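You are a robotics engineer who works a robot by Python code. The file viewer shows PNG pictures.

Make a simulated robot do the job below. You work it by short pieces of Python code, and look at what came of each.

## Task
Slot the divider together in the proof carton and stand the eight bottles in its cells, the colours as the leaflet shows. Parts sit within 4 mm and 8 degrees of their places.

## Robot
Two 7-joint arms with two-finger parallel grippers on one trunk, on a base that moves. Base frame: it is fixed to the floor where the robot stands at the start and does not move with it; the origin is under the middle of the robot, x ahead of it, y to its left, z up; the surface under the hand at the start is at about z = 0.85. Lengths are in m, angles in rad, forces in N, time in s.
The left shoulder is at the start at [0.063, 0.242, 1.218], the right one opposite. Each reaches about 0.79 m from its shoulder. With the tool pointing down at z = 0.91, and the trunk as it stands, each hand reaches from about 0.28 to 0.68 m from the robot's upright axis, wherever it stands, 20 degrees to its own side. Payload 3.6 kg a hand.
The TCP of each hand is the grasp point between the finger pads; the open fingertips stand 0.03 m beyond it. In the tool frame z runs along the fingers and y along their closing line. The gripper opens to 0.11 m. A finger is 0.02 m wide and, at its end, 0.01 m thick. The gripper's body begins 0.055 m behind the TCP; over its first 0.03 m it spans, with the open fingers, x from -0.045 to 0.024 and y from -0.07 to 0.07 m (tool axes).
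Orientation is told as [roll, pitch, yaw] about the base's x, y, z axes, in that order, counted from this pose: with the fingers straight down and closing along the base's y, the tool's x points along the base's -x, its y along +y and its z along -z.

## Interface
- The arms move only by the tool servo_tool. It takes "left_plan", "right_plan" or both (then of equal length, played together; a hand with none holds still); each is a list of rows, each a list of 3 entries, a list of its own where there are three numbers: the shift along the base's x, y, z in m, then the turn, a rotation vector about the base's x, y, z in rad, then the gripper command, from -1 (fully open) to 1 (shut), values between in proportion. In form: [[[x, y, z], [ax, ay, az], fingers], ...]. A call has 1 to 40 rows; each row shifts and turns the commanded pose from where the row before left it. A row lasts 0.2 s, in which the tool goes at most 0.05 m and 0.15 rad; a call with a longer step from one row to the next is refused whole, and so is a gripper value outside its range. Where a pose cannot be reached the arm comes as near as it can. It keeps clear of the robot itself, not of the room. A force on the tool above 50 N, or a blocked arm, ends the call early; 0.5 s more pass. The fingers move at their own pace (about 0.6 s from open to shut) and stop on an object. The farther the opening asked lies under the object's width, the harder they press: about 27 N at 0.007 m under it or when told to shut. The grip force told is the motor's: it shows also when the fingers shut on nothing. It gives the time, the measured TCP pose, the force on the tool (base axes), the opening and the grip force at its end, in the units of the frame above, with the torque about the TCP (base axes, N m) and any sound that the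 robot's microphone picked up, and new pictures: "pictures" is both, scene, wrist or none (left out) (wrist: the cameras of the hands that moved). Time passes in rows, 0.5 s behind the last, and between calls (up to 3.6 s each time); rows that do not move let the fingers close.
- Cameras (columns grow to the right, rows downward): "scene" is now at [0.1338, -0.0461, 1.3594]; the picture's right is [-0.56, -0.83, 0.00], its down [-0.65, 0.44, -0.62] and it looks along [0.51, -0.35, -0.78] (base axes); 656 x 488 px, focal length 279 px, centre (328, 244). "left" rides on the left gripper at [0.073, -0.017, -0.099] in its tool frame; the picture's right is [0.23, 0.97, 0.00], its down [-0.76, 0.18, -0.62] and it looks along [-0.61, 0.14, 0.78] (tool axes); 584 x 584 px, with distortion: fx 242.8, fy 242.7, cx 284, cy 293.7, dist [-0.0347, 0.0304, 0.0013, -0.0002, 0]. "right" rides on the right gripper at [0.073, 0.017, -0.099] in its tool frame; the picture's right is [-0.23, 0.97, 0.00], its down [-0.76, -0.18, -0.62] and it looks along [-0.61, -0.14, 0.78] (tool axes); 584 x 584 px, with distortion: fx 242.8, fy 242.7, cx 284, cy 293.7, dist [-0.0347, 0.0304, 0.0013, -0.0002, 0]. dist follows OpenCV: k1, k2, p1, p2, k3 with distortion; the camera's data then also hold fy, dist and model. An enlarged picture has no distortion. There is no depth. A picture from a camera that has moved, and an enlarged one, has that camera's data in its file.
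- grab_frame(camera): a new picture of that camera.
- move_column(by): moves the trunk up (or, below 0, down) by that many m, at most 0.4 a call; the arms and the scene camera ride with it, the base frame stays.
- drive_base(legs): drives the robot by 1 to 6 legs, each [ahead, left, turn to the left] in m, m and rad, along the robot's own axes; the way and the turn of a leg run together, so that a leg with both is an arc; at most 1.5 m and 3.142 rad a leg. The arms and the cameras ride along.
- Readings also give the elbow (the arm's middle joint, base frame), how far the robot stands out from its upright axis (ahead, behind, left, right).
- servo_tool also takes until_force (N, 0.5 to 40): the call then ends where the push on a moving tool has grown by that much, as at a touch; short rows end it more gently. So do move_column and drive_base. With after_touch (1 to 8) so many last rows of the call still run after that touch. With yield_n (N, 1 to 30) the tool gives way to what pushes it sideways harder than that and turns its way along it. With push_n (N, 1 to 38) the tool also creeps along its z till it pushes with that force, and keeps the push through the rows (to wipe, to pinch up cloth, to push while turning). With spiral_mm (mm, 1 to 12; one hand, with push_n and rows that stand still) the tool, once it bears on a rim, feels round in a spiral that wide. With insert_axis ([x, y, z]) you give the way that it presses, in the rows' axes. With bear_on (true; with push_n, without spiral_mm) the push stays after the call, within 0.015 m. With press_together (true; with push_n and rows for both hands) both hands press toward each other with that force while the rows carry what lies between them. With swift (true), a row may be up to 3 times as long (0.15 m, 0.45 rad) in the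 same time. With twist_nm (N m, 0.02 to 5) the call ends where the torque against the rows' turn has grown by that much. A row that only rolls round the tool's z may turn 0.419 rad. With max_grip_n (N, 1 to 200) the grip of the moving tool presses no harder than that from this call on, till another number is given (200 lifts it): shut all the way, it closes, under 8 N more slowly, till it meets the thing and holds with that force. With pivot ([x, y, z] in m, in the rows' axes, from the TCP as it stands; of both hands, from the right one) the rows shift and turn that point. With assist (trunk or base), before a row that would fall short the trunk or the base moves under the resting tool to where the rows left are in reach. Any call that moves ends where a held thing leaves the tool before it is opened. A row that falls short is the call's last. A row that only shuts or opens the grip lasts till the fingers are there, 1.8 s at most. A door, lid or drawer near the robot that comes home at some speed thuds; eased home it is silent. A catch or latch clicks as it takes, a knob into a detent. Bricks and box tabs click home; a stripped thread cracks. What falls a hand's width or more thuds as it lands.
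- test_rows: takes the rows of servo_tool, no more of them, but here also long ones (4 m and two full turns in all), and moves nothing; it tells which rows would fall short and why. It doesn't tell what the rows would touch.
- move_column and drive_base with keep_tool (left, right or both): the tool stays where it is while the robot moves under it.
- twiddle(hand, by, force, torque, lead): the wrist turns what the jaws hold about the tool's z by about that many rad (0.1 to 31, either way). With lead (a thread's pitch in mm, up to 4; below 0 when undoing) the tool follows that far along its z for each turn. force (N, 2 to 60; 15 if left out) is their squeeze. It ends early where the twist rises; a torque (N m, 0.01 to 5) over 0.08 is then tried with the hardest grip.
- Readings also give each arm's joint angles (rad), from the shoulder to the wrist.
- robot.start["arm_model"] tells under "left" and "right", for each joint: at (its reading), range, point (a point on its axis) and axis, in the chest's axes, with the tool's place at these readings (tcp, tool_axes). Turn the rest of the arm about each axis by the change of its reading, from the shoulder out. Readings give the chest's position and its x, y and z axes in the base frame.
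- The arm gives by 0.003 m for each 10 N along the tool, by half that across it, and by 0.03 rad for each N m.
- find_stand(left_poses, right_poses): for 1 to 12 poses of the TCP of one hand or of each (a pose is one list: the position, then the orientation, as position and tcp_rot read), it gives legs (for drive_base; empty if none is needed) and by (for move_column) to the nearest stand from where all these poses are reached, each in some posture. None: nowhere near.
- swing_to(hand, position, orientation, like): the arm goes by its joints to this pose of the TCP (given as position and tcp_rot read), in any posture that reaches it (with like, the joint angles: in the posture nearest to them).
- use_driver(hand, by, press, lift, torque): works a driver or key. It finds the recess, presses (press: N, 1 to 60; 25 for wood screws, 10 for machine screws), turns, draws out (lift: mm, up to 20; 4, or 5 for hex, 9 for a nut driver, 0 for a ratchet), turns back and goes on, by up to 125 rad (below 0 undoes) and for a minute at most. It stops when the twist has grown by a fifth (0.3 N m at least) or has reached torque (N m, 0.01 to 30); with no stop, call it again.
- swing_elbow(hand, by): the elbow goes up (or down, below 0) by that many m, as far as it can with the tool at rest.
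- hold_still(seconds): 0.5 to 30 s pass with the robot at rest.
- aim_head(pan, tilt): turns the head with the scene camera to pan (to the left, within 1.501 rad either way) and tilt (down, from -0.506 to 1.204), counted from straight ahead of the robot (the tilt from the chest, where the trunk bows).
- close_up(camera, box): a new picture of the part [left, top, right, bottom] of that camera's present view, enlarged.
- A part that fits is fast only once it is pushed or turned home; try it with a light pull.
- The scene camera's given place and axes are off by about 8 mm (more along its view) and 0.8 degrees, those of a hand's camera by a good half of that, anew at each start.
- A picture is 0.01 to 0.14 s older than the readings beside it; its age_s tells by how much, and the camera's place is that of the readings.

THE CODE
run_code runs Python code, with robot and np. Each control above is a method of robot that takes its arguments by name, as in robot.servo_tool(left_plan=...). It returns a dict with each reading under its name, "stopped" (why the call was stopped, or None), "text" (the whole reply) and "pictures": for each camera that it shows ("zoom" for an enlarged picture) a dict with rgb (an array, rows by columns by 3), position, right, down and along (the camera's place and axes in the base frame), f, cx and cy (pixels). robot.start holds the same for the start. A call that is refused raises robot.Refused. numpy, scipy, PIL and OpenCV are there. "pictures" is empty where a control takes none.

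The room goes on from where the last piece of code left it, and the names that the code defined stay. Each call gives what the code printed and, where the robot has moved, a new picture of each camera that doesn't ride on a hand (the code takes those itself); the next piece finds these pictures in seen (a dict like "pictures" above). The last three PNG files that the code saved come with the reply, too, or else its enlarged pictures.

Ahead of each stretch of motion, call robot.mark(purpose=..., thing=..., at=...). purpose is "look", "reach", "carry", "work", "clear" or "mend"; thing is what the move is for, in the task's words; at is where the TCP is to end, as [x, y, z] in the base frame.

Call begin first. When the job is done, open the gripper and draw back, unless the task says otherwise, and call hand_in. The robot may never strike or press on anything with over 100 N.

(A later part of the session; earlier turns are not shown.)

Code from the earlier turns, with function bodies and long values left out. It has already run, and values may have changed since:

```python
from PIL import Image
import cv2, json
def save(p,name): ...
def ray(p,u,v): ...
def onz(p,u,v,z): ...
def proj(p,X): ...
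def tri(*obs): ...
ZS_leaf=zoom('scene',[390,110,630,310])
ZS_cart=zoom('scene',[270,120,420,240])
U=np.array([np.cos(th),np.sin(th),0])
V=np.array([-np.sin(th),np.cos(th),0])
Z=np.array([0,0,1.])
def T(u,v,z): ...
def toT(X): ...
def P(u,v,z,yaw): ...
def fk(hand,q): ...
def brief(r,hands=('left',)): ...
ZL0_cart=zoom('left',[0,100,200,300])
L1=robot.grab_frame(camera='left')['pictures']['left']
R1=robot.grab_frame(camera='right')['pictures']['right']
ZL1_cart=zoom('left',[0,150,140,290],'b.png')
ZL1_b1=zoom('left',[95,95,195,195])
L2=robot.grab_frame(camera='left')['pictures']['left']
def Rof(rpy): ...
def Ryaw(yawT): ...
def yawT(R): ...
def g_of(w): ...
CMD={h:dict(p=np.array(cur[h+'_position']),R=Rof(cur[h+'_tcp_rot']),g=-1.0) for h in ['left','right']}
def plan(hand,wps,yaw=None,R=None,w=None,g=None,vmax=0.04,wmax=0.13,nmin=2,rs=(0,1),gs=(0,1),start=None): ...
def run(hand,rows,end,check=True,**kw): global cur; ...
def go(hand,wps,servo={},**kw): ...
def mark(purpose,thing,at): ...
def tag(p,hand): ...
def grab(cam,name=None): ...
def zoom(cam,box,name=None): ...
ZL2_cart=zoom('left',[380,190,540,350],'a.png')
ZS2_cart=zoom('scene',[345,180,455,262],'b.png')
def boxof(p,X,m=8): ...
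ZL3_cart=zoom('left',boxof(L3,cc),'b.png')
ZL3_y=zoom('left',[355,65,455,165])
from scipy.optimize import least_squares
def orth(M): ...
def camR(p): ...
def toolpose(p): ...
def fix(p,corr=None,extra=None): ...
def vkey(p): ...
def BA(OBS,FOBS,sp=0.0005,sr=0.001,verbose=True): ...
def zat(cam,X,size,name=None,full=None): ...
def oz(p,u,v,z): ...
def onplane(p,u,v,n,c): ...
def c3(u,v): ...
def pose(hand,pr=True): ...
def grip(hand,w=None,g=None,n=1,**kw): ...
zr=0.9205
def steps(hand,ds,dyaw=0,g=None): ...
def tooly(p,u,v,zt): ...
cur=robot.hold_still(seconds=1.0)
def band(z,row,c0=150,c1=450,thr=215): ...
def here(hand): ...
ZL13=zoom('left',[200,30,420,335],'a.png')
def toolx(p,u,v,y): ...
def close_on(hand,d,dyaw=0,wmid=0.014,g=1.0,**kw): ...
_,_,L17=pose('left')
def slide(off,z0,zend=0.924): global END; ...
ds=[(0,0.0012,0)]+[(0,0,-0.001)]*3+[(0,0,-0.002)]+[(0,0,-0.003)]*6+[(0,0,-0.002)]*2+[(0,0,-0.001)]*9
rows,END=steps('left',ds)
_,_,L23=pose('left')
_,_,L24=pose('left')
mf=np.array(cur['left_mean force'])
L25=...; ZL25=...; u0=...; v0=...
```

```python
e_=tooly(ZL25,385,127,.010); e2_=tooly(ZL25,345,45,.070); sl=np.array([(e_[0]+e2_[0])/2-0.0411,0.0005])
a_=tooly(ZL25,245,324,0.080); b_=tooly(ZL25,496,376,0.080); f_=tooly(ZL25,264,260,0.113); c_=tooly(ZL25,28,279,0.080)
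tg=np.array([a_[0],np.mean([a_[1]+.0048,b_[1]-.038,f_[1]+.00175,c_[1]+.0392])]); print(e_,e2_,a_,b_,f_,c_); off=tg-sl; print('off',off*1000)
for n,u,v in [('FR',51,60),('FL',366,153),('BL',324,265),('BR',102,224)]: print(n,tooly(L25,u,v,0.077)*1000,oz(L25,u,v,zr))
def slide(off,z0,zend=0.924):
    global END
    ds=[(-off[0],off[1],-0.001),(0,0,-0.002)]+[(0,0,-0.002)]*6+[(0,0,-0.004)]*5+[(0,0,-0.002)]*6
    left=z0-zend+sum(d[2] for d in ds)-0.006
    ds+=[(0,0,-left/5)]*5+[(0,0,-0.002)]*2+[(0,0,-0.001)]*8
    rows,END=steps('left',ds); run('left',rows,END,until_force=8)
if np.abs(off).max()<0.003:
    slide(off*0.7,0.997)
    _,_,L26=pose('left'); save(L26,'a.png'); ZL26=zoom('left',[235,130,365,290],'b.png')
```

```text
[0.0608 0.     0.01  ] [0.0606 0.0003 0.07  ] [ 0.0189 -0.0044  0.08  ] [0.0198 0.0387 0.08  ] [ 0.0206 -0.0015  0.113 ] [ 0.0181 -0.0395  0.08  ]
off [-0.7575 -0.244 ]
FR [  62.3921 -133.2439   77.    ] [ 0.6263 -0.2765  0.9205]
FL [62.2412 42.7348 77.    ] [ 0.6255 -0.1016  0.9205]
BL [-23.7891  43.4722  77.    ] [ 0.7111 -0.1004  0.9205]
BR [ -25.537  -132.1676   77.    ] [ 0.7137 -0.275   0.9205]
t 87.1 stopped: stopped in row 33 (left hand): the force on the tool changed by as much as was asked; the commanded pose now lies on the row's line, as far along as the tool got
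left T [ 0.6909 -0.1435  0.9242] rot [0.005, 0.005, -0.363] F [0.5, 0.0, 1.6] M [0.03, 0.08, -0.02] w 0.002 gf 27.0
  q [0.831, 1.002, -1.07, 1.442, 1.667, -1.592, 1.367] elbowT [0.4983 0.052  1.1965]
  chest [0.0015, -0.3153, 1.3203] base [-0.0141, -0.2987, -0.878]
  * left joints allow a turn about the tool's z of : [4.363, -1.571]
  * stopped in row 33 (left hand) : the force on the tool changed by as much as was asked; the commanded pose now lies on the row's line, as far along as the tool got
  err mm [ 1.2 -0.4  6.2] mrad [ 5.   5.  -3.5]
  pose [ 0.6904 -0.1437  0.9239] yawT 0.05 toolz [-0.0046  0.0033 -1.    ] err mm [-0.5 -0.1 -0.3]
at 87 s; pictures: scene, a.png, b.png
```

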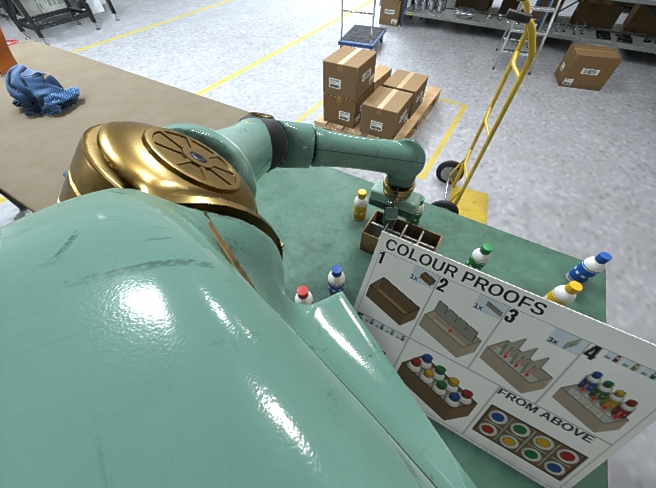

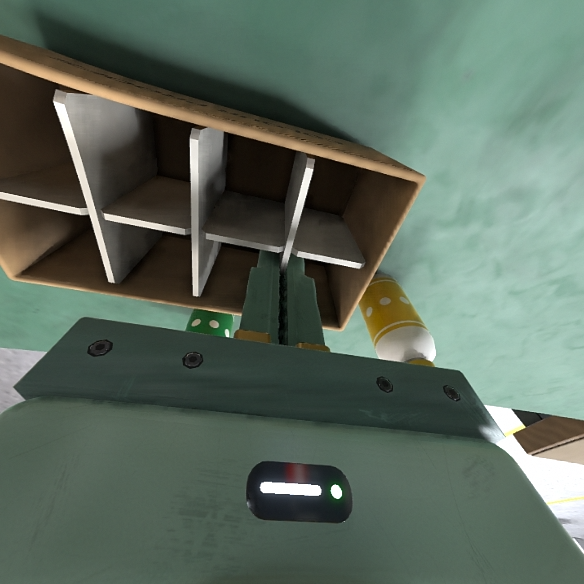

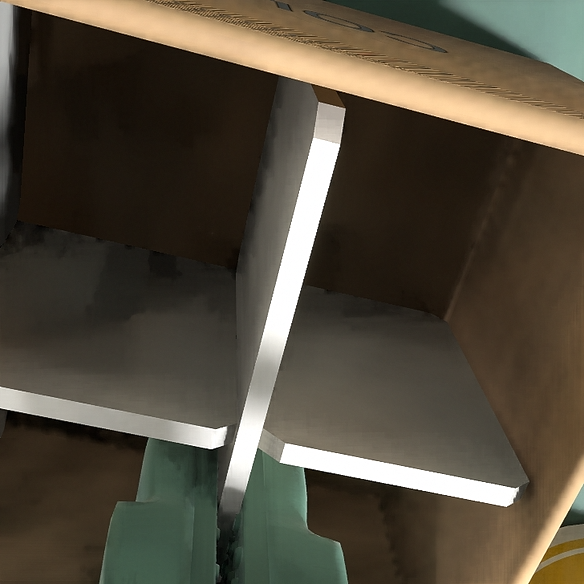

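```python
from scipy.ndimage import map_coordinates, gaussian_filter
def circ(c,r,n=72,a0=0,a1=2*np.pi):
    a=np.linspace(a0,a1,n,endpoint=False); return T(*c)+r*(np.outer(np.cos(a),U)+np.outer(np.sin(a),V))
def fitcirc(p,c,r,fitr=False,wins=(0.004,0.002,0.001,0.0007)):
    q=fix(p); im=gaussian_filter(p['rgb'].astype(float),(0.8,0.8,0)); x=np.array([c[0],c[1],r],float); z=c[2]
    for win in wins:
        a=np.linspace(0,2*np.pi,72,endpoint=False); ds=np.linspace(-win,win,41)
        dirs=np.outer(np.cos(a),U)+np.outer(np.sin(a),V)
        X=T(x[0],x[1],z)+dirs[:,None,:]*(x[2]+ds)[None,:,None]
        px=proj(q,X.reshape(-1,3))
        val=np.stack([map_coordinates(im[...,k],[px[:,1],px[:,0]],order=1,mode='nearest') for k in range(3)],1).reshape(72,41,3)
        g=np.linalg.norm(np.gradient(val,axis=1),axis=2)*np.exp(-0.5*(ds/win)**2); k=g.argmax(1); E=toT(X[np.arange(72),k])[:,:2]
        f=lambda y: np.r_[np.linalg.norm(E-y[:2],axis=1)-y[2],(y[2]-r)*(0.1 if fitr else 300)]
        so=least_squares(f,x,loss='cauchy',f_scale=win/5,x_scale=1e-3); x=so.x
        if not fitr: x[2]=r
    return np.array([x[0],x[1],z]),x[2],float(np.median(np.abs(so.fun)))
def draw(p,curves,name=None,scale=1):
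    im=cv2.resize(p['rgb'],None,fx=scale,fy=scale,interpolation=cv2.INTER_CUBIC); q=fix(p)
    for X in curves:
        for u,v in proj(q,X): cv2.circle(im,(int(round(((u+.5)*scale-.5)*16)),int(round(((v+.5)*scale-.5)*16))),12,(255,0,255),-1,cv2.LINE_AA,4)
    if name: Image.fromarray(im).save(name)
    return im
ZC=0.951
for p in [ZL13,ZL3_cart,ZL2_cart,ZL1_cart]: print('grn1',fitcirc(p,(0.7838,-0.1854,ZC),0.0105,True))
for p in [ZL3_y,ZL2_cart,L25,L17]: print('yel1',fitcirc(p,(0.7263,-0.0447,ZC),0.0105,True))
b=oz(ZL1_cart,455,71,ZC); print(b)
for p in [ZL1_cart,ZL1_b1,ZL0_cart]: print('blue1',fitcirc(p,b,0.0105,True))
rd=oz(L1,149,128,ZC)
for p in [ZL1_b1,ZL0_cart]: print('red1',fitcirc(p,rd,0.0105,True))
def bottle(c,rc=0.011,rb=0.018): return [circ(c,rc,36),circ((c[0],c[1],c[2]-0.019),rc,36),circ((c[0],c[1],c[2]-0.10),rb,36),circ((c[0],c[1],c[2]-0.045),rb,36)]
c,r_,_=fitcirc(ZL13,(0.7838,-0.1854,ZC),0.0105,True); draw(ZL13,bottle(c,r_),'a.png')
c,r_,_=fitcirc(ZS_cart,(0.7263,-0.0447,ZC),0.0105,True); print(c,r_); draw(ZS_cart,bottle(c,r_),'b.png',2)
print('leaflet corner',toT(tri((fix(ZS_leaf),52,93),(fix(ZS2_cart),220,300),(fix(L2),565,208),(fix(R1),400,231))[0]),toT(tri((fix(ZS_leaf),597,15),(fix(L2),210,294),(fix(R1),38,189))[0]))
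```

```text
grn1 (array([ 0.7851, -0.1859,  0.951 ]), np.float64(0.01118699561007117), 6.8699561007117e-05)
grn1 (array([ 0.7836, -0.1851,  0.951 ]), np.float64(0.011006368874085367), 6.719635543130098e-05)
grn1 (array([ 0.7832, -0.1864,  0.951 ]), np.float64(0.011151256119571332), 6.512561195713314e-05)
grn1 (array([ 0.7836, -0.1851,  0.951 ]), np.float64(0.011159194126690497), 3.833145366621479e-05)
yel1 (array([ 0.7273, -0.0441,  0.951 ]), np.float64(0.01124021696765358), 6.936939410288889e-05)
yel1 (array([ 0.7268, -0.0446,  0.951 ]), np.float64(0.011076620296684917), 3.9432748956486074e-05)
yel1 (array([ 0.7268, -0.0471,  0.951 ]), np.float64(0.010986737518023962), 2.456822780099767e-05)
yel1 (array([ 0.7285, -0.0442,  0.951 ]), np.float64(0.011231434588784993), 2.2827539532947402e-05)
[ 0.4816 -0.1064  0.951 ]
blue1 (array([ 0.4819, -0.1063,  0.951 ]), np.float64(0.011171231213316165), 3.748664345778856e-05)
blue1 (array([ 0.4819, -0.1063,  0.951 ]), np.float64(0.011205555877385007), 4.892324130349908e-05)
blue1 (array([ 0.4816, -0.1063,  0.951 ]), np.float64(0.01104396954919722), 3.553815086507206e-05)
red1 (array([ 0.401 , -0.0721,  0.951 ]), np.float64(0.01125723049775146), 6.462971900396061e-05)
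red1 (array([ 0.4007, -0.0724,  0.951 ]), np.float64(0.011212874346466457), 4.67090221809921e-05)
[ 0.7287 -0.0436  0.951 ] 0.011218363058144882
leaflet corner [ 0.4911 -0.1823  1.114 ] [ 0.4949 -0.6006  1.1134]
at 87 s; pictures: a.png, b.png
```

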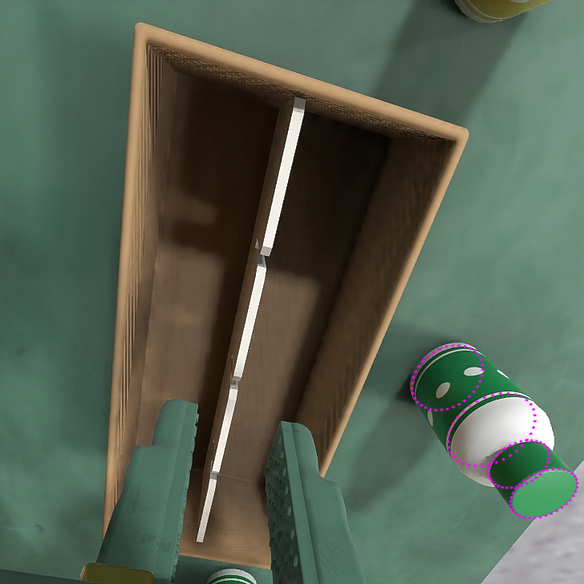

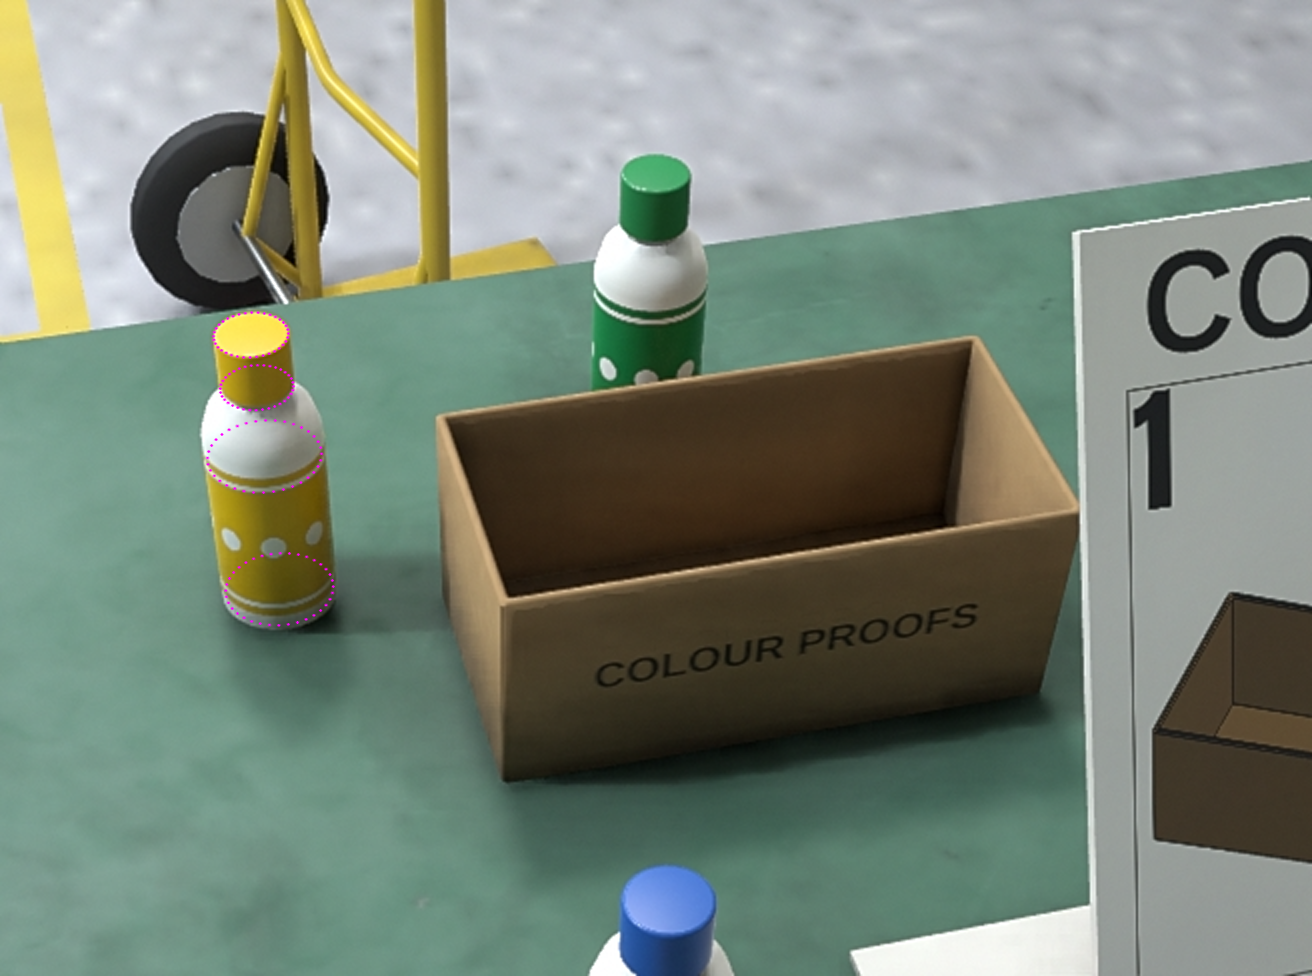

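```python
Zw=zoom('scene',[345,120,455,230])
c=toT(cur['left_position'])
draw(Zw,[circ((c[0],c[1],c[2]+h),r,72) for h,r in [(0.115,0.04),(0.15,0.05),(0.19,0.05)]],'a.png',2)
def armpts(hand,r=None):
    r=r or cur; C=np.array(r['chest axes']).T; c0=np.array(r['chest position']); pts,ax,R=fk(hand,r[hand+'_joint angles']); return toT(pts@C.T+c0),toT(ax@C.T)
print(armpts('left'))
```

```text
(array([[ 0.2164, -0.1517,  1.3195],
       [ 0.2497, -0.0924,  1.3194],
       [ 0.3191, -0.0408,  1.2835],
       [ 0.4962,  0.055 ,  1.194 ],
       [ 0.5719,  0.0044,  1.1616],
       [ 0.6914, -0.1435,  1.1149],
       [ 0.6912, -0.1433,  1.0599],
       [ 0.6909, -0.1429,  0.9249]]), array([[-0.4891, -0.8722,  0.0001],
       [ 0.6221, -0.3486,  0.701 ],
       [-0.7414, -0.5502,  0.3843],
       [-0.4249, -0.0584, -0.9033],
       [-0.6104,  0.7554,  0.2384],
       [-0.8462, -0.1798,  0.5018],
       [ 0.0025, -0.0031,  1.    ]]))
at 87 s; pictures: a.png
```

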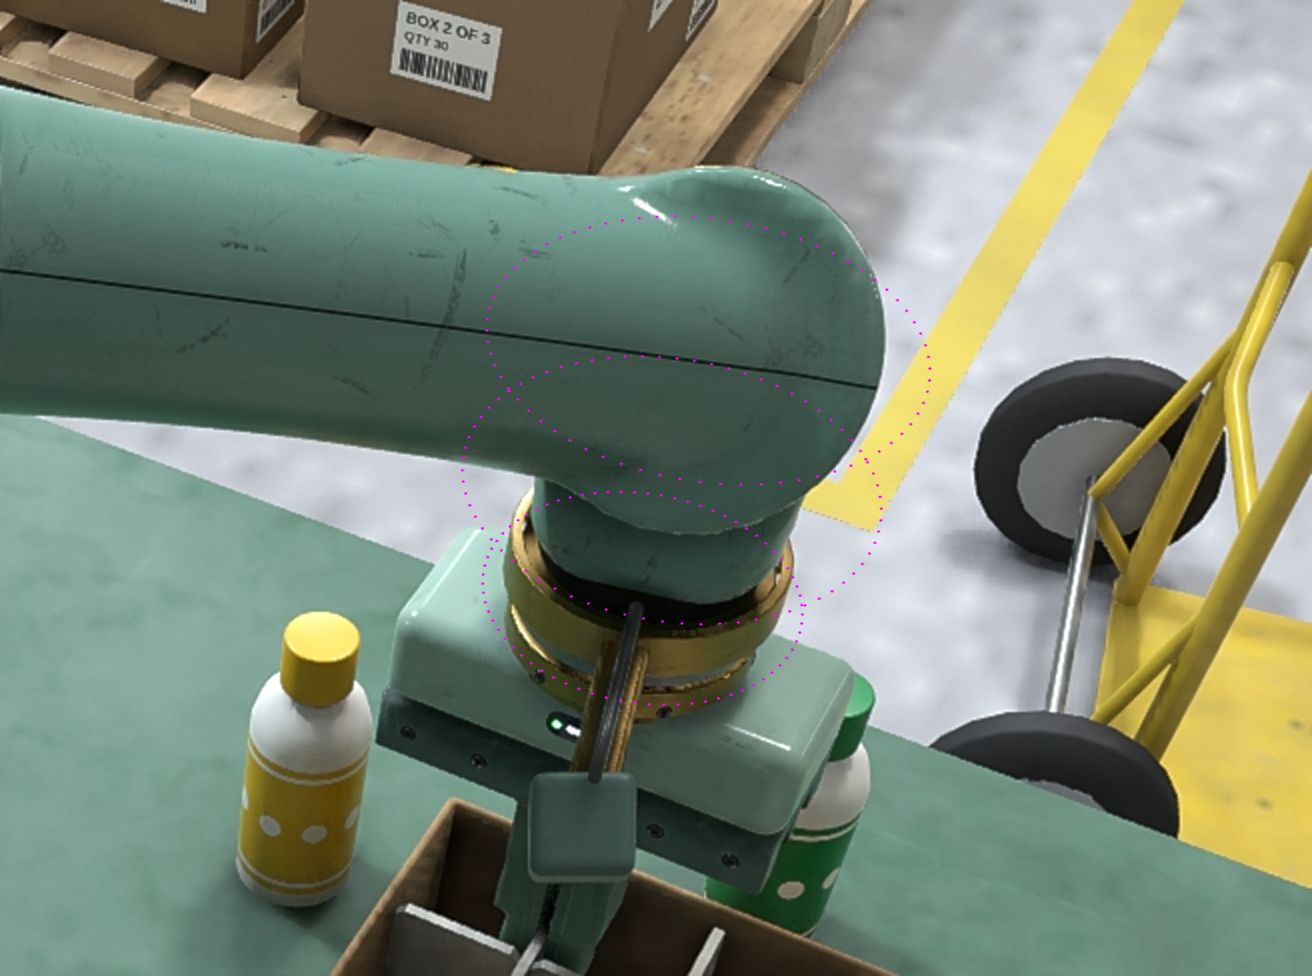

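```python
CMD['left']['p']=np.r_[END['p'][:2],0.9237]
u0,v0,_=here('left')
mark('clear','third cross strip',(u0,v0,0.97))
grip('left',w=0.016)
B=dict(blue1=(0.4818,-0.1063),red1=(0.4009,-0.0722),yel1=(0.727,-0.0447),grn1=(0.7839,-0.1855))
b=B['blue1']; mark('reach','blue bottle',(*b,0.963))
go('left',[(u0,v0,0.965),(0.66,-0.13,1.015),(0.56,-0.103,1.03),(b[0]+0.006,b[1],1.012),(*b,0.99),(*b,0.963)],yaw=-89.65,rs=(0.14,0.68),w=0.042,gs=(0.25,0.5),vmax=0.03,wmax=0.145)
def capcheck(hand,b,name='b.png',zc=None):
    t,R,p=pose(hand); save(p,'a.png'); z=zoom(hand,[205,150,365,330])
    c,r,e=fitcirc(z,(t[0],t[1],zc or ZC),0.0111,True); draw(z,bottle(c,r,0.019),name)
    print('cap',c,round(r,4),round(e,5),'offset from TCP mm',(c-t)*1000); return (c-t),z
off,Zg=capcheck('left',b)
```

```text
t 87.7 stopped: None
left T [ 0.6909 -0.1432  0.9236] rot [0.005, 0.005, -0.363] F [0.0, 0.4, -0.4] M [0.03, 0.02, 0.0] w 0.016 gf 0.1
  q [0.829, 1.004, -1.07, 1.443, 1.667, -1.59, 1.365] elbowT [0.4966 0.0558 1.1944]
  chest [0.0017, -0.3153, 1.3203] base [-0.0141, -0.2987, -0.878]
  * left_mean force : [0.12, 0.06, 0.46]
  * right_mean force : [-0.18, -0.34, -0.39]
  * left joints allow a turn about the tool's z of : [4.363, -1.571]
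  err mm [ 1.2 -0.  -0.1] mrad [ 5.   5.  -3.5]
t 92.7 stopped: None
left T [ 0.4818 -0.1067  0.9635] rot [0.002, 0.002, -1.93] F [0.5, -0.3, 0.4] M [-0.01, -0.02, -0.02] w 0.0424 gf 0.1
  q [0.545, 1.449, -1.14, 2.351, 1.422, -1.438, 0.337] elbowT [0.4356 0.1549 1.2674]
  chest [0.0015, -0.3152, 1.3203] base [-0.0141, -0.2987, -0.878]
  * left joints allow a turn about the tool's z of : [3.316, -2.618]
  err mm [ 0.  -0.4  0.5] mrad [ 2.  -2.   1.2]
  pose [ 0.4814 -0.1065  0.9631] yawT -89.72 toolz [ 0.0016  0.0008 -1.    ] err mm [-0.4 -0.2  0.1]
cap [ 0.4835 -0.1072  0.951 ] 0.0096 0.00019 offset from TCP mm [  2.1167  -0.662  -12.0706]
at 93 s; pictures: scene, a.png, b.png
```

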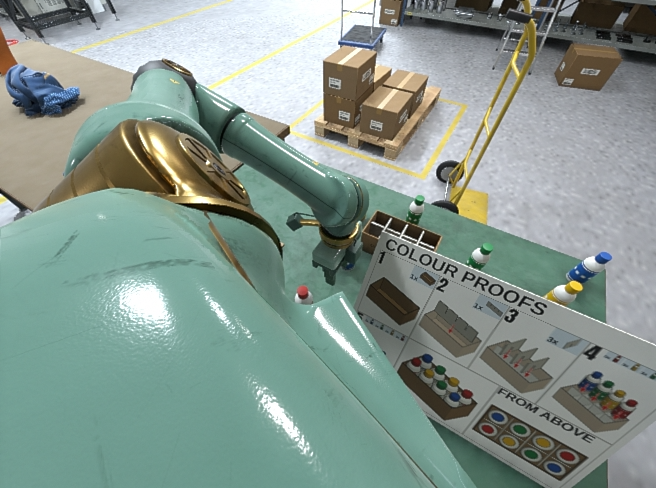

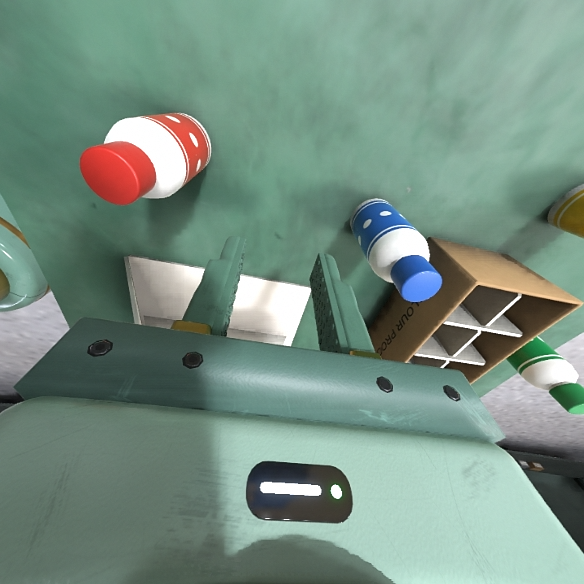

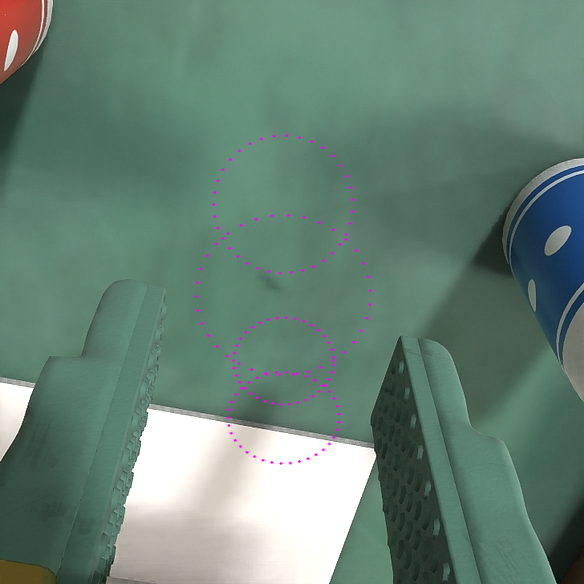

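```python
print(cur['text'])
L27=grab('left')
Zb=zoom('left',[335,185,460,310]); b=oz(L27,422,287,ZC); c,r_,e_=fitcirc(Zb,b,0.0111,True); print(b,c,r_,e_); draw(Zb,bottle(c,r_,0.019),'a.png')
Zr=zoom('left',[70,95,220,215]); c2,r_,e_=fitcirc(Zr,(*B['red1'],ZC),0.0111,True); print(c2,r_,e_); draw(Zr,bottle(c2,r_,0.019),'b.png')
zoom('scene',[280,170,480,320],'c.png')
print(oz(L27,478,279,zr),oz(L27,581,303,zr),'leaflet base',oz(L27,124,256,.852),oz(L27,311,288,.852))
```

```text
t: 92.7
left_position: [0.4116, -0.2723, 0.9635]
left_tcp_rot: [0.002, 0.002, -1.93]
left_force: [0.5, -0.3, 0.4]
left_ft_torque: [-0.01, -0.02, -0.02]
left_width: 0.0424
left_finger_force: 0.1
left_joint angles: [0.545, 1.449, -1.14, 2.351, 1.422, -1.438, 0.337]
left_elbow: [0.4622, -0.0115, 1.2674]
right_position: [-0.176, -0.8462, 1.3012]
right_tcp_rot: [0.0, 0.0, -0.877]
right_force: [0.4, 0.1, 0.3]
right_ft_torque: [0.01, 0.0, -0.01]
right_width: 0.11
right_finger_force: 0.1
right_joint angles: [0.241, 2.346, -0.255, 1.89, 2.786, -1.62, 0.543]
right_elbow: [-0.3558, -0.6208, 1.5348]
left joints allow a turn about the tool's z of: [3.316, -2.618]
trunk travel left (down, up): [-0.434, 0.329]
robot x, y, heading: [-0.0141, -0.2987, -0.878]
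stands out: [0.371, 0.326, 0.616, 0.547]
chest position: [0.0015, -0.3152, 1.3203]
chest axes: [[0.6381, -0.768, -0.0545], [0.7692, 0.639, 0.0], [0.0348, -0.042, 0.9985]]
head pan, tilt: [1.051, 0.92]
[ 0.5637 -0.0947  0.951 ] [ 0.5632 -0.095   0.951 ] 0.011242417420365086 6.37885780440401e-05
[ 0.4011 -0.0722  0.951 ] 0.011286577961797432 6.188779894400302e-05
[ 0.6262 -0.0967  0.9205] [ 0.7164 -0.0993  0.9205] leaflet base [ 0.3405 -0.183   0.852 ] [ 0.5324 -0.1805  0.852 ]
at 93 s; pictures: a.png, b.png, c.png
```

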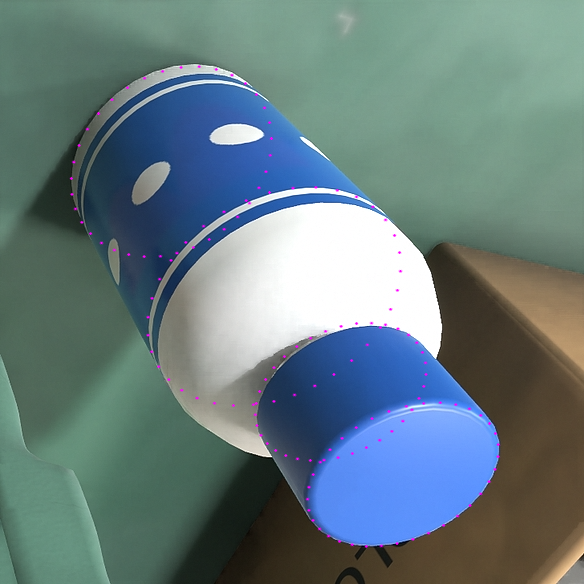

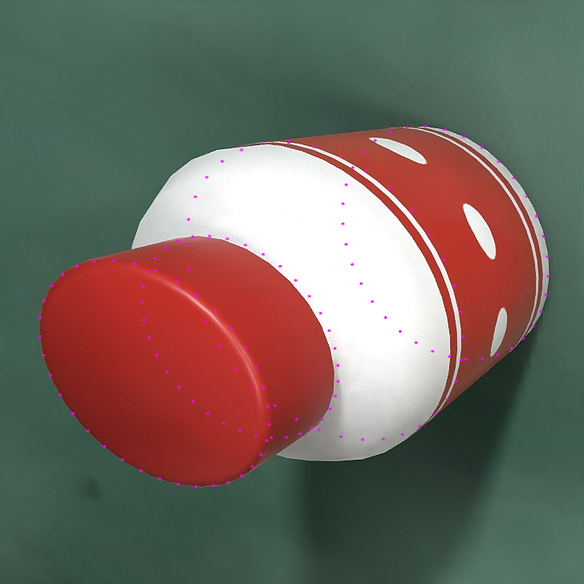

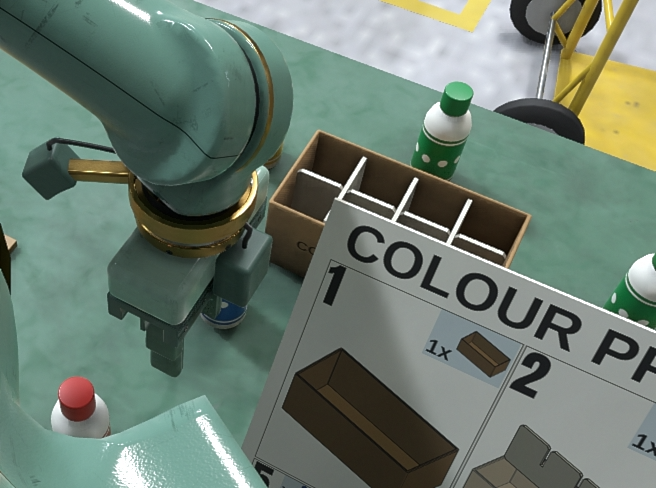

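```python
B['blue1']=(0.5634,-0.095); b=B['blue1']; u0,v0,_=here('left')
mark('mend','blue bottle',(*b,0.963))
go('left',[(u0+0.012,v0+0.001,0.988),(0.53,-0.099,1.003),(*b,0.997)],vmax=0.025)
off,Zg=capcheck('left',b)
```

```text
t 94.6 stopped: None
left T [ 0.5646 -0.0953  0.998 ] rot [-0.001, 0.0, -1.932] F [-0.5, 0.3, -0.4] M [0.0, 0.04, -0.01] w 0.0424 gf 0.1
  q [0.665, 1.454, -1.025, 2.138, 1.703, -1.525, 0.093] elbowT [0.4419 0.1519 1.2769]
  chest [0.0016, -0.3152, 1.3203] base [-0.0141, -0.2987, -0.878]
  * left joints allow a turn about the tool's z of : [2.967, -2.793]
  err mm [ 1.2 -0.3  1. ] mrad [-0.   1.  -0.8]
  pose [ 0.5625 -0.0935  0.9977] yawT -89.6 toolz [-0.0002  0.0024 -1.    ] err mm [-0.9  1.5  0.7]
cap [ 0.5625 -0.0942  0.951 ] 0.0113 6e-05 offset from TCP mm [ -0.0052  -0.6847 -46.72  ]
at 95 s; pictures: scene, a.png, b.png
```

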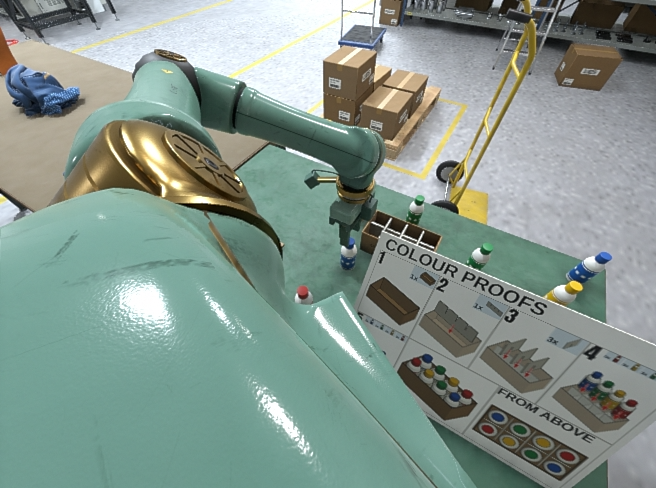

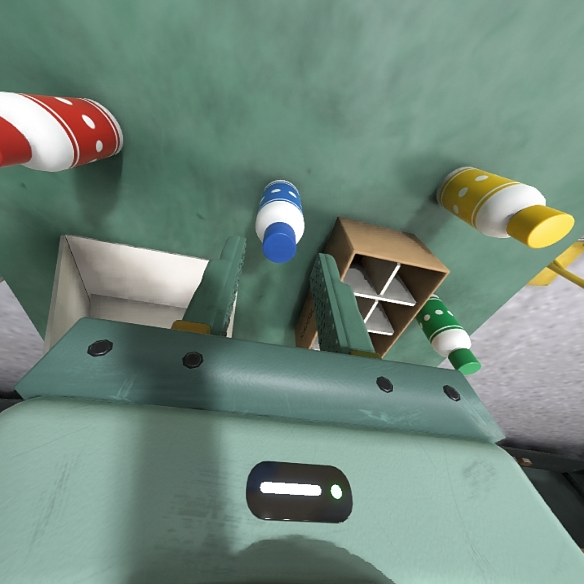

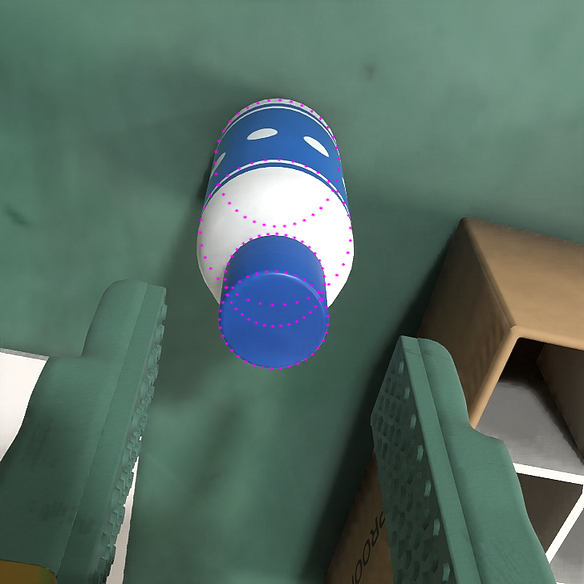

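```python
CC=np.array([0.670,-0.1872]); CY=np.radians(0.35)
def cell(row,col):
    a=0.022 if row=='far' else -0.022; b=0.066-0.044*col
    return (CC[0]+a*np.cos(CY)-b*np.sin(CY),CC[1]+a*np.sin(CY)+b*np.cos(CY))
def take(hand,off,name):
    u0,v0,z0=here(hand); tgt=(u0+off[0]*0.7,v0+off[1]*0.7)
    mark('reach',name,(*tgt,0.963))
    go(hand,[(*tgt,0.98),(*tgt,0.963)],vmax=0.015,w=0.034)
    o,z=capcheck(hand,None,'c.png')
    if np.abs(o[:2]).max()>0.0025: print('NOT CENTRED'); return None
    grip(hand,g=1.0)
    if not 0.018<cur[hand+'_width']<0.026: print('BAD GRIP'); return None
    return o
o=take('left',off,'blue bottle')
if o is not None:
    c=cell('far',0); c=(c[0],c[1]-o[1]); u0,v0,_=here('left')
    mark('carry','blue bottle',(*c,0.966))
    go('left',[(u0+0.002,v0,1.01),(u0+0.02,v0-0.004,1.055),(c[0]-0.025,c[1]+0.004,1.065),(*c,1.042)],vmax=0.03)
    _,_,L28=pose('left'); save(L28,'a.png'); Zh=zoom('left',[190,130,370,330],'b.png')
```

```text
t 95.9 stopped: None
left T [ 0.5636 -0.0951  0.9622] rot [-0.001, 0.002, -1.932] F [-1.0, 0.2, 0.3] M [0.0, 0.02, 0.0] w 0.0354 gf 0.0
  q [0.611, 1.4, -1.056, 2.075, 1.604, -1.452, 0.063] elbowT [0.4471 0.1442 1.2621]
  chest [0.0016, -0.3153, 1.3203] base [-0.0141, -0.2987, -0.878]
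  * left joints allow a turn about the tool's z of : [2.967, -2.793]
  err mm [ 0.2  0.3 -0.8] mrad [ 2.   1.  -0.8]
  pose [ 0.5634 -0.0941  0.9615] yawT -89.69 toolz [-0.     0.001 -1.   ] err mm [ 0.   1.4 -1.5]
cap [ 0.5629 -0.0943  0.951 ] 0.0112 8e-05 offset from TCP mm [ -0.4914  -0.2212 -10.5244]
t 96.4 stopped: None
left T [ 0.5646 -0.0955  0.9627] rot [-0.001, 0.002, -1.932] F [0.7, 0.0, 1.0] M [-0.02, 0.01, -0.02] w 0.0218 gf 27.4
  q [0.611, 1.4, -1.056, 2.075, 1.606, -1.454, 0.063] elbowT [0.4471 0.1442 1.2621]
  chest [0.0017, -0.3153, 1.3203] base [-0.0141, -0.2987, -0.878]
  * left_mean force : [0.23, -0.11, 0.0]
  * right_mean force : [-0.06, 0.06, 0.07]
  * left joints allow a turn about the tool's z of : [2.967, -2.793]
  err mm [ 1.2 -0.  -0.3] mrad [ 2.   1.  -0.8]
t 98.9 stopped: None
left T [ 0.6929 -0.1206  1.04  ] rot [-0.001, 0.002, -1.932] F [-0.4, 0.1, -0.6] M [-0.02, 0.03, 0.04] w 0.0216 gf 26.9
  q [0.934, 1.162, -0.944, 1.637, 1.925, -1.906, -0.049] elbowT [0.4929 0.0886 1.2393]
  chest [0.0016, -0.3158, 1.3206] base [-0.0141, -0.2987, -0.878]
  * left joints allow a turn about the tool's z of : [2.967, -3.142]
  err mm [ 1.3  0.3 -2. ] mrad [ 2.   1.  -0.8]
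  pose [ 0.6929 -0.1191  1.0405] yawT -89.66 toolz [-0.0017  0.0024 -1.    ] err mm [ 1.3  1.7 -1.5]
at 99 s; pictures: scene, c.png, a.png, b.png
```

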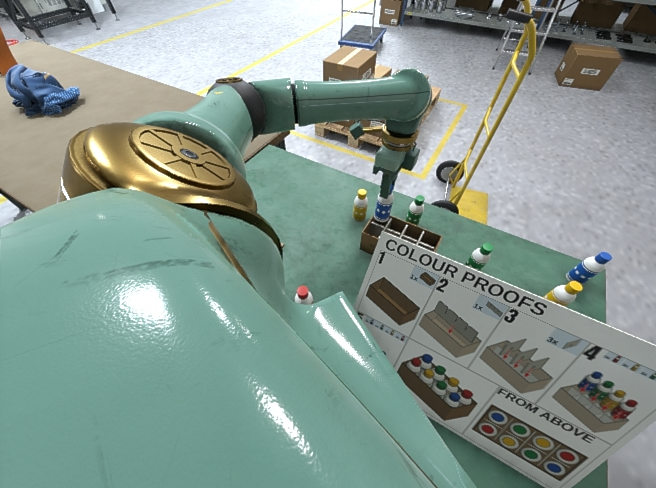

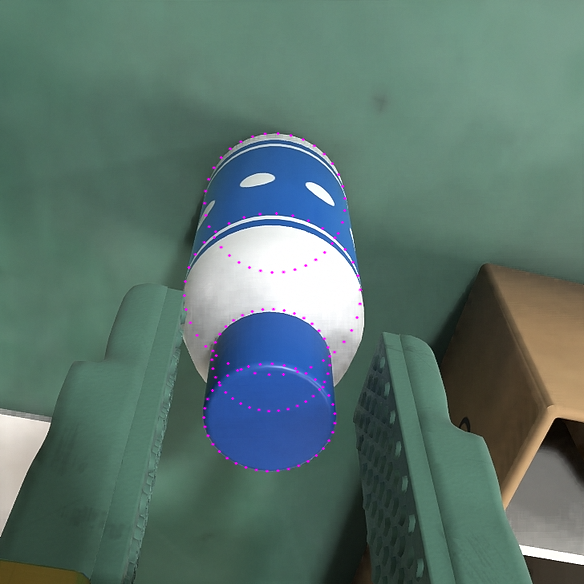

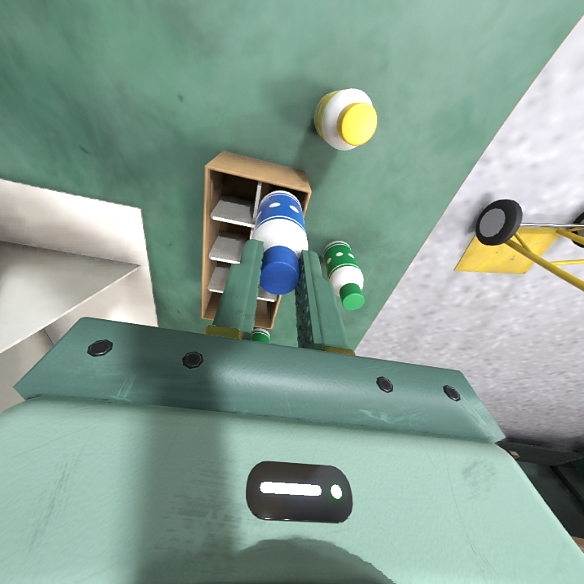

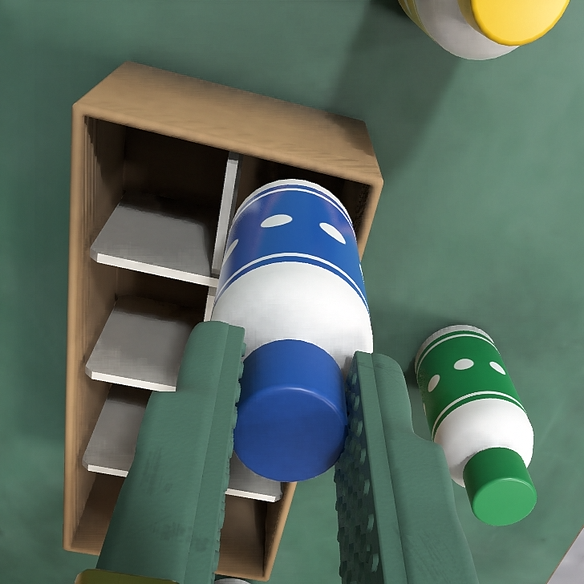

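```python
def samp(im,px): return map_coordinates(im,[px[:,1],px[:,0]],order=1,mode='nearest')
ZD=0.9173
def cpt(a,b,z,c=None):
    c=CC if c is None else c; a=np.asarray(a,float);b=np.asarray(b,float); a,b=np.broadcast_arrays(a,b)
    return np.outer(c[0]+a*np.cos(CY)-b*np.sin(CY),U)+np.outer(c[1]+a*np.sin(CY)+b*np.cos(CY),V)+z*Z
def fitdiv(p,rng=0.006):
    q=fix(p); im=gaussian_filter(p['rgb'].min(2).astype(float),0.7); ds=np.arange(-rng,rng,0.0001); h=0.0005
    bs=np.concatenate([np.linspace(-.016,.016,16)+k for k in (-.066,-.022,.022,.066)]); as_=np.r_[np.linspace(-.036,-.005,16),np.linspace(.005,.036,16)]
    def sc(f):
        v=[samp(im,proj(q,f(o))) for o in (-.0015-h,-.0015+h,.0015-h,.0015+h)]
        a=np.clip(v[1]-v[0],0,None); b=np.clip(v[2]-v[3],0,None); return np.sqrt(a*b).sum()
    su=np.array([sc(lambda o:cpt(d+o,bs,ZD)) for d in ds]); sv=np.array([sum(sc(lambda o:cpt(as_,k+d+o,ZD)) for k in (-.044,0,.044)) for d in ds])
    return CC+[ds[su.argmax()],ds[sv.argmax()]]
def divcurves(c):
    l=np.linspace(-1,1,40); s=np.linspace(-1,1,20)
    return [cpt(0,l*.082,ZD,c)]+[cpt(s*.038,k,ZD,c) for k in (-.044,0,.044)]+[cpt(k,l*.088,zr,c) for k in (-.044,.044)]+[cpt(s*.044,k,zr,c) for k in (-.088,.088)]
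def fitfoot(p,c,r=0.019,rng=0.004):
    q=fix(p); im=gaussian_filter(p['rgb'].min(2).astype(float),0.7); cam=toT(q['position']); a0=np.arctan2(cam[1]-c[1],cam[0]-c[0]); best=None
    a=a0+np.radians(np.linspace(-75,75,41)); dirs=np.outer(np.cos(a),U)+np.outer(np.sin(a),V); ds=np.linspace(rng,-rng,81)
    X=T(*c)+dirs[:,None,:]*(r+ds)[None,:,None]; val=samp(im,proj(q,X.reshape(-1,3))).reshape(41,81); g=np.gradient(val,axis=1); E=[]
    for i in range(41):
        pk=[k for k in range(1,80) if g[i,k]>=g[i,k-1] and g[i,k]>=g[i,k+1] and g[i,k]>0.35*g[i].max()]
        if pk: E.append(toT(X[i,pk[0]])[:2])
    E=np.array(E); so=least_squares(lambda y:np.linalg.norm(E-y,axis=1)-r,c[:2],loss='cauchy',f_scale=0.0003,x_scale=1e-3)
    return np.r_[so.x,c[2]],float(np.median(np.abs(so.fun)))
def cellcheck(hand,row,col,hcap,z=None):
    t,R,p=pose(hand); z=z or zoom(hand,[180,120,390,330])
    c=fitdiv(z); f,e=fitfoot(z,np.array([t[0],t[1],t[2]-hcap-0.10])); tg=np.array(cell(row,col))+c-CC
    draw(z,divcurves(c)+[circ(f,0.019,48)],'b.png',2); off=tg-f[:2]
    print('divider shift mm',(c-CC)*1000,'foot-TCP mm',(f-t)[:2]*1000,round(e,5),'move mm',off*1000); return off
off=cellcheck('left','far',0,0.011,Zh)
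print(oz(Zh,79,109,zr),oz(Zh,377,183,zr))
```

```text
pose [ 0.6929 -0.1191  1.0405] yawT -89.66 toolz [-0.0017  0.0024 -1.    ] err mm [ 1.3  1.7 -1.5]
divider shift mm [1.2 1.2] foot-TCP mm [-0.3226 -0.1986] 4e-05 move mm [ 0.189  -0.5364]
[ 0.6267 -0.0986  0.9205] [ 0.714  -0.0987  0.9205]
at 99 s; pictures: b.png
```

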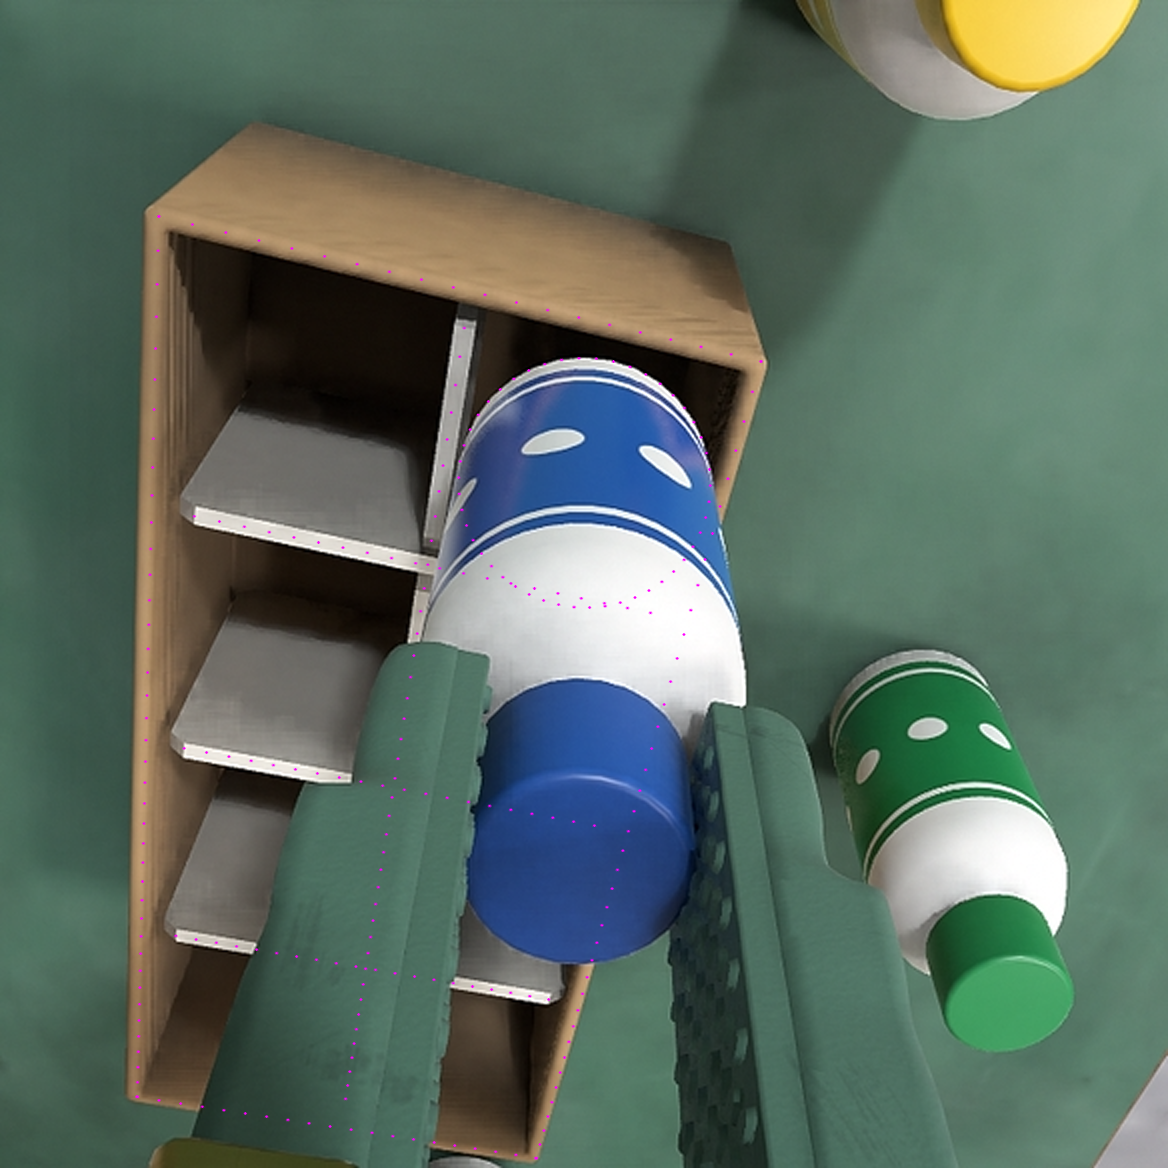

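```python
def lower(hand,off,zend=0.9655,f=4):
    global END
    z0=here(hand)[2]; first=max(0,z0-1.042)
    ds=[(off[0],off[1],-0.002)]+([(0,0,-first/np.ceil(first/0.005))]*int(np.ceil(first/0.005)) if first>1e-4 else [])+[(0,0,-0.0025)]*6
    left=z0-zend+sum(d[2] for d in ds)-0.006; n=int(np.ceil(left/0.005))
    ds+=[(0,0,-left/n)]*n+[(0,0,-0.003)]+[(0,0,-0.0013)]*7
    rows,END=steps(hand,ds); r=run(hand,rows,END,until_force=f)
    t,_,p=pose(hand); save(p,'a.png'); zz=(t[2]+r[hand+'_position'][2])/2
    if r['stopped']: CMD[hand]['p']=np.r_[END['p'][:2],zz]
    ok=bool(r['stopped']) and abs(zz-zend)<0.003; print('z',zz,'seated',ok); return ok
ok=lower('left',(-0.0003,-0.0004))
if ok:
    u0,v0,_=here('left'); mark('clear','blue bottle',(u0,v0,1.0))
    grip('left',w=0.036)
    b=B['yel1']; mark('reach','yellow bottle',(*b,0.963))
    go('left',[(u0,v0,0.992),(u0+0.012,v0+0.027,1.008),(*b,0.997)],w=0.042,gs=(0.3,0.5),vmax=0.025)
    off,Zg=capcheck('left',b)
```

```text
t 104.1 stopped: stopped in row 24 (left hand): the force on the tool changed by as much as was asked; the commanded pose now lies on the row's line, as far along as the tool got
left T [ 0.6918 -0.1224  0.9678] rot [0.001, 0.0, -1.932] F [-0.2, 0.0, 1.2] M [-0.06, -0.01, 0.01] w 0.0216 gf 26.9
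  q [0.799, 1.089, -0.953, 1.539, 1.742, -1.703, -0.175] elbowT [0.4867 0.0784 1.2093]
  chest [0.0013, -0.3157, 1.3206] base [-0.0141, -0.2987, -0.878]
  * left joints allow a turn about the tool's z of : [2.793, -3.142]
  * stopped in row 24 (left hand) : the force on the tool changed by as much as was asked; the commanded pose now lies on the row's line, as far along as the tool got
  err mm [ 0.5 -1.2  8.4] mrad [ 0.  -1.  -0.8]
  pose [ 0.6917 -0.1206  0.9669] yawT -89.67 toolz [ 0.0017  0.0002 -1.    ] err mm [-0.1  1.8 -0.9]
z 0.9673584113706436 seated True
t 104.7 stopped: None
left T [ 0.692  -0.1226  0.9673] rot [-0.001, 0.002, -1.932] F [0.9, -0.5, 0.7] M [0.0, 0.01, -0.02] w 0.0366 gf 0.0
  q [0.799, 1.089, -0.955, 1.538, 1.742, -1.703, -0.175] elbowT [0.4889 0.0783 1.21  ]
  chest [0.0015, -0.3157, 1.3206] base [-0.0141, -0.2987, -0.878]
  * left_mean force : [0.14, 0.12, 0.23]
  * right_mean force : [0.04, -0.05, 0.04]
  * left joints allow a turn about the tool's z of : [2.793, -3.142]
  err mm [ 0.7 -1.3 -0.1] mrad [ 2.   1.  -0.8]
t 106.5 stopped: None
left T [ 0.7281 -0.0456  0.9973] rot [0.001, 0.0, -1.932] F [-0.1, 0.3, 0.7] M [-0.01, 0.01, -0.01] w 0.0416 gf 0.0
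  q [0.813, 1.192, -0.89, 1.391, 1.845, -1.721, -0.408] elbowT [0.4803 0.0991 1.2354]
  chest [0.0016, -0.3158, 1.3206] base [-0.0141, -0.2987, -0.878]
  * left joints allow a turn about the tool's z of : [2.618, -3.316]
  err mm [ 1.1 -0.9  0.3] mrad [ 0.  -1.  -0.8]
  pose [ 0.7282 -0.0442  0.9967] yawT -89.68 toolz [ 0.001  -0.0019 -1.    ] err mm [ 1.2  0.5 -0.3]
cap [ 0.7289 -0.0448  0.951 ] 0.0113 7e-05 offset from TCP mm [  0.7373  -0.5391 -45.657 ]
at 107 s; pictures: scene, a.png, b.png
```

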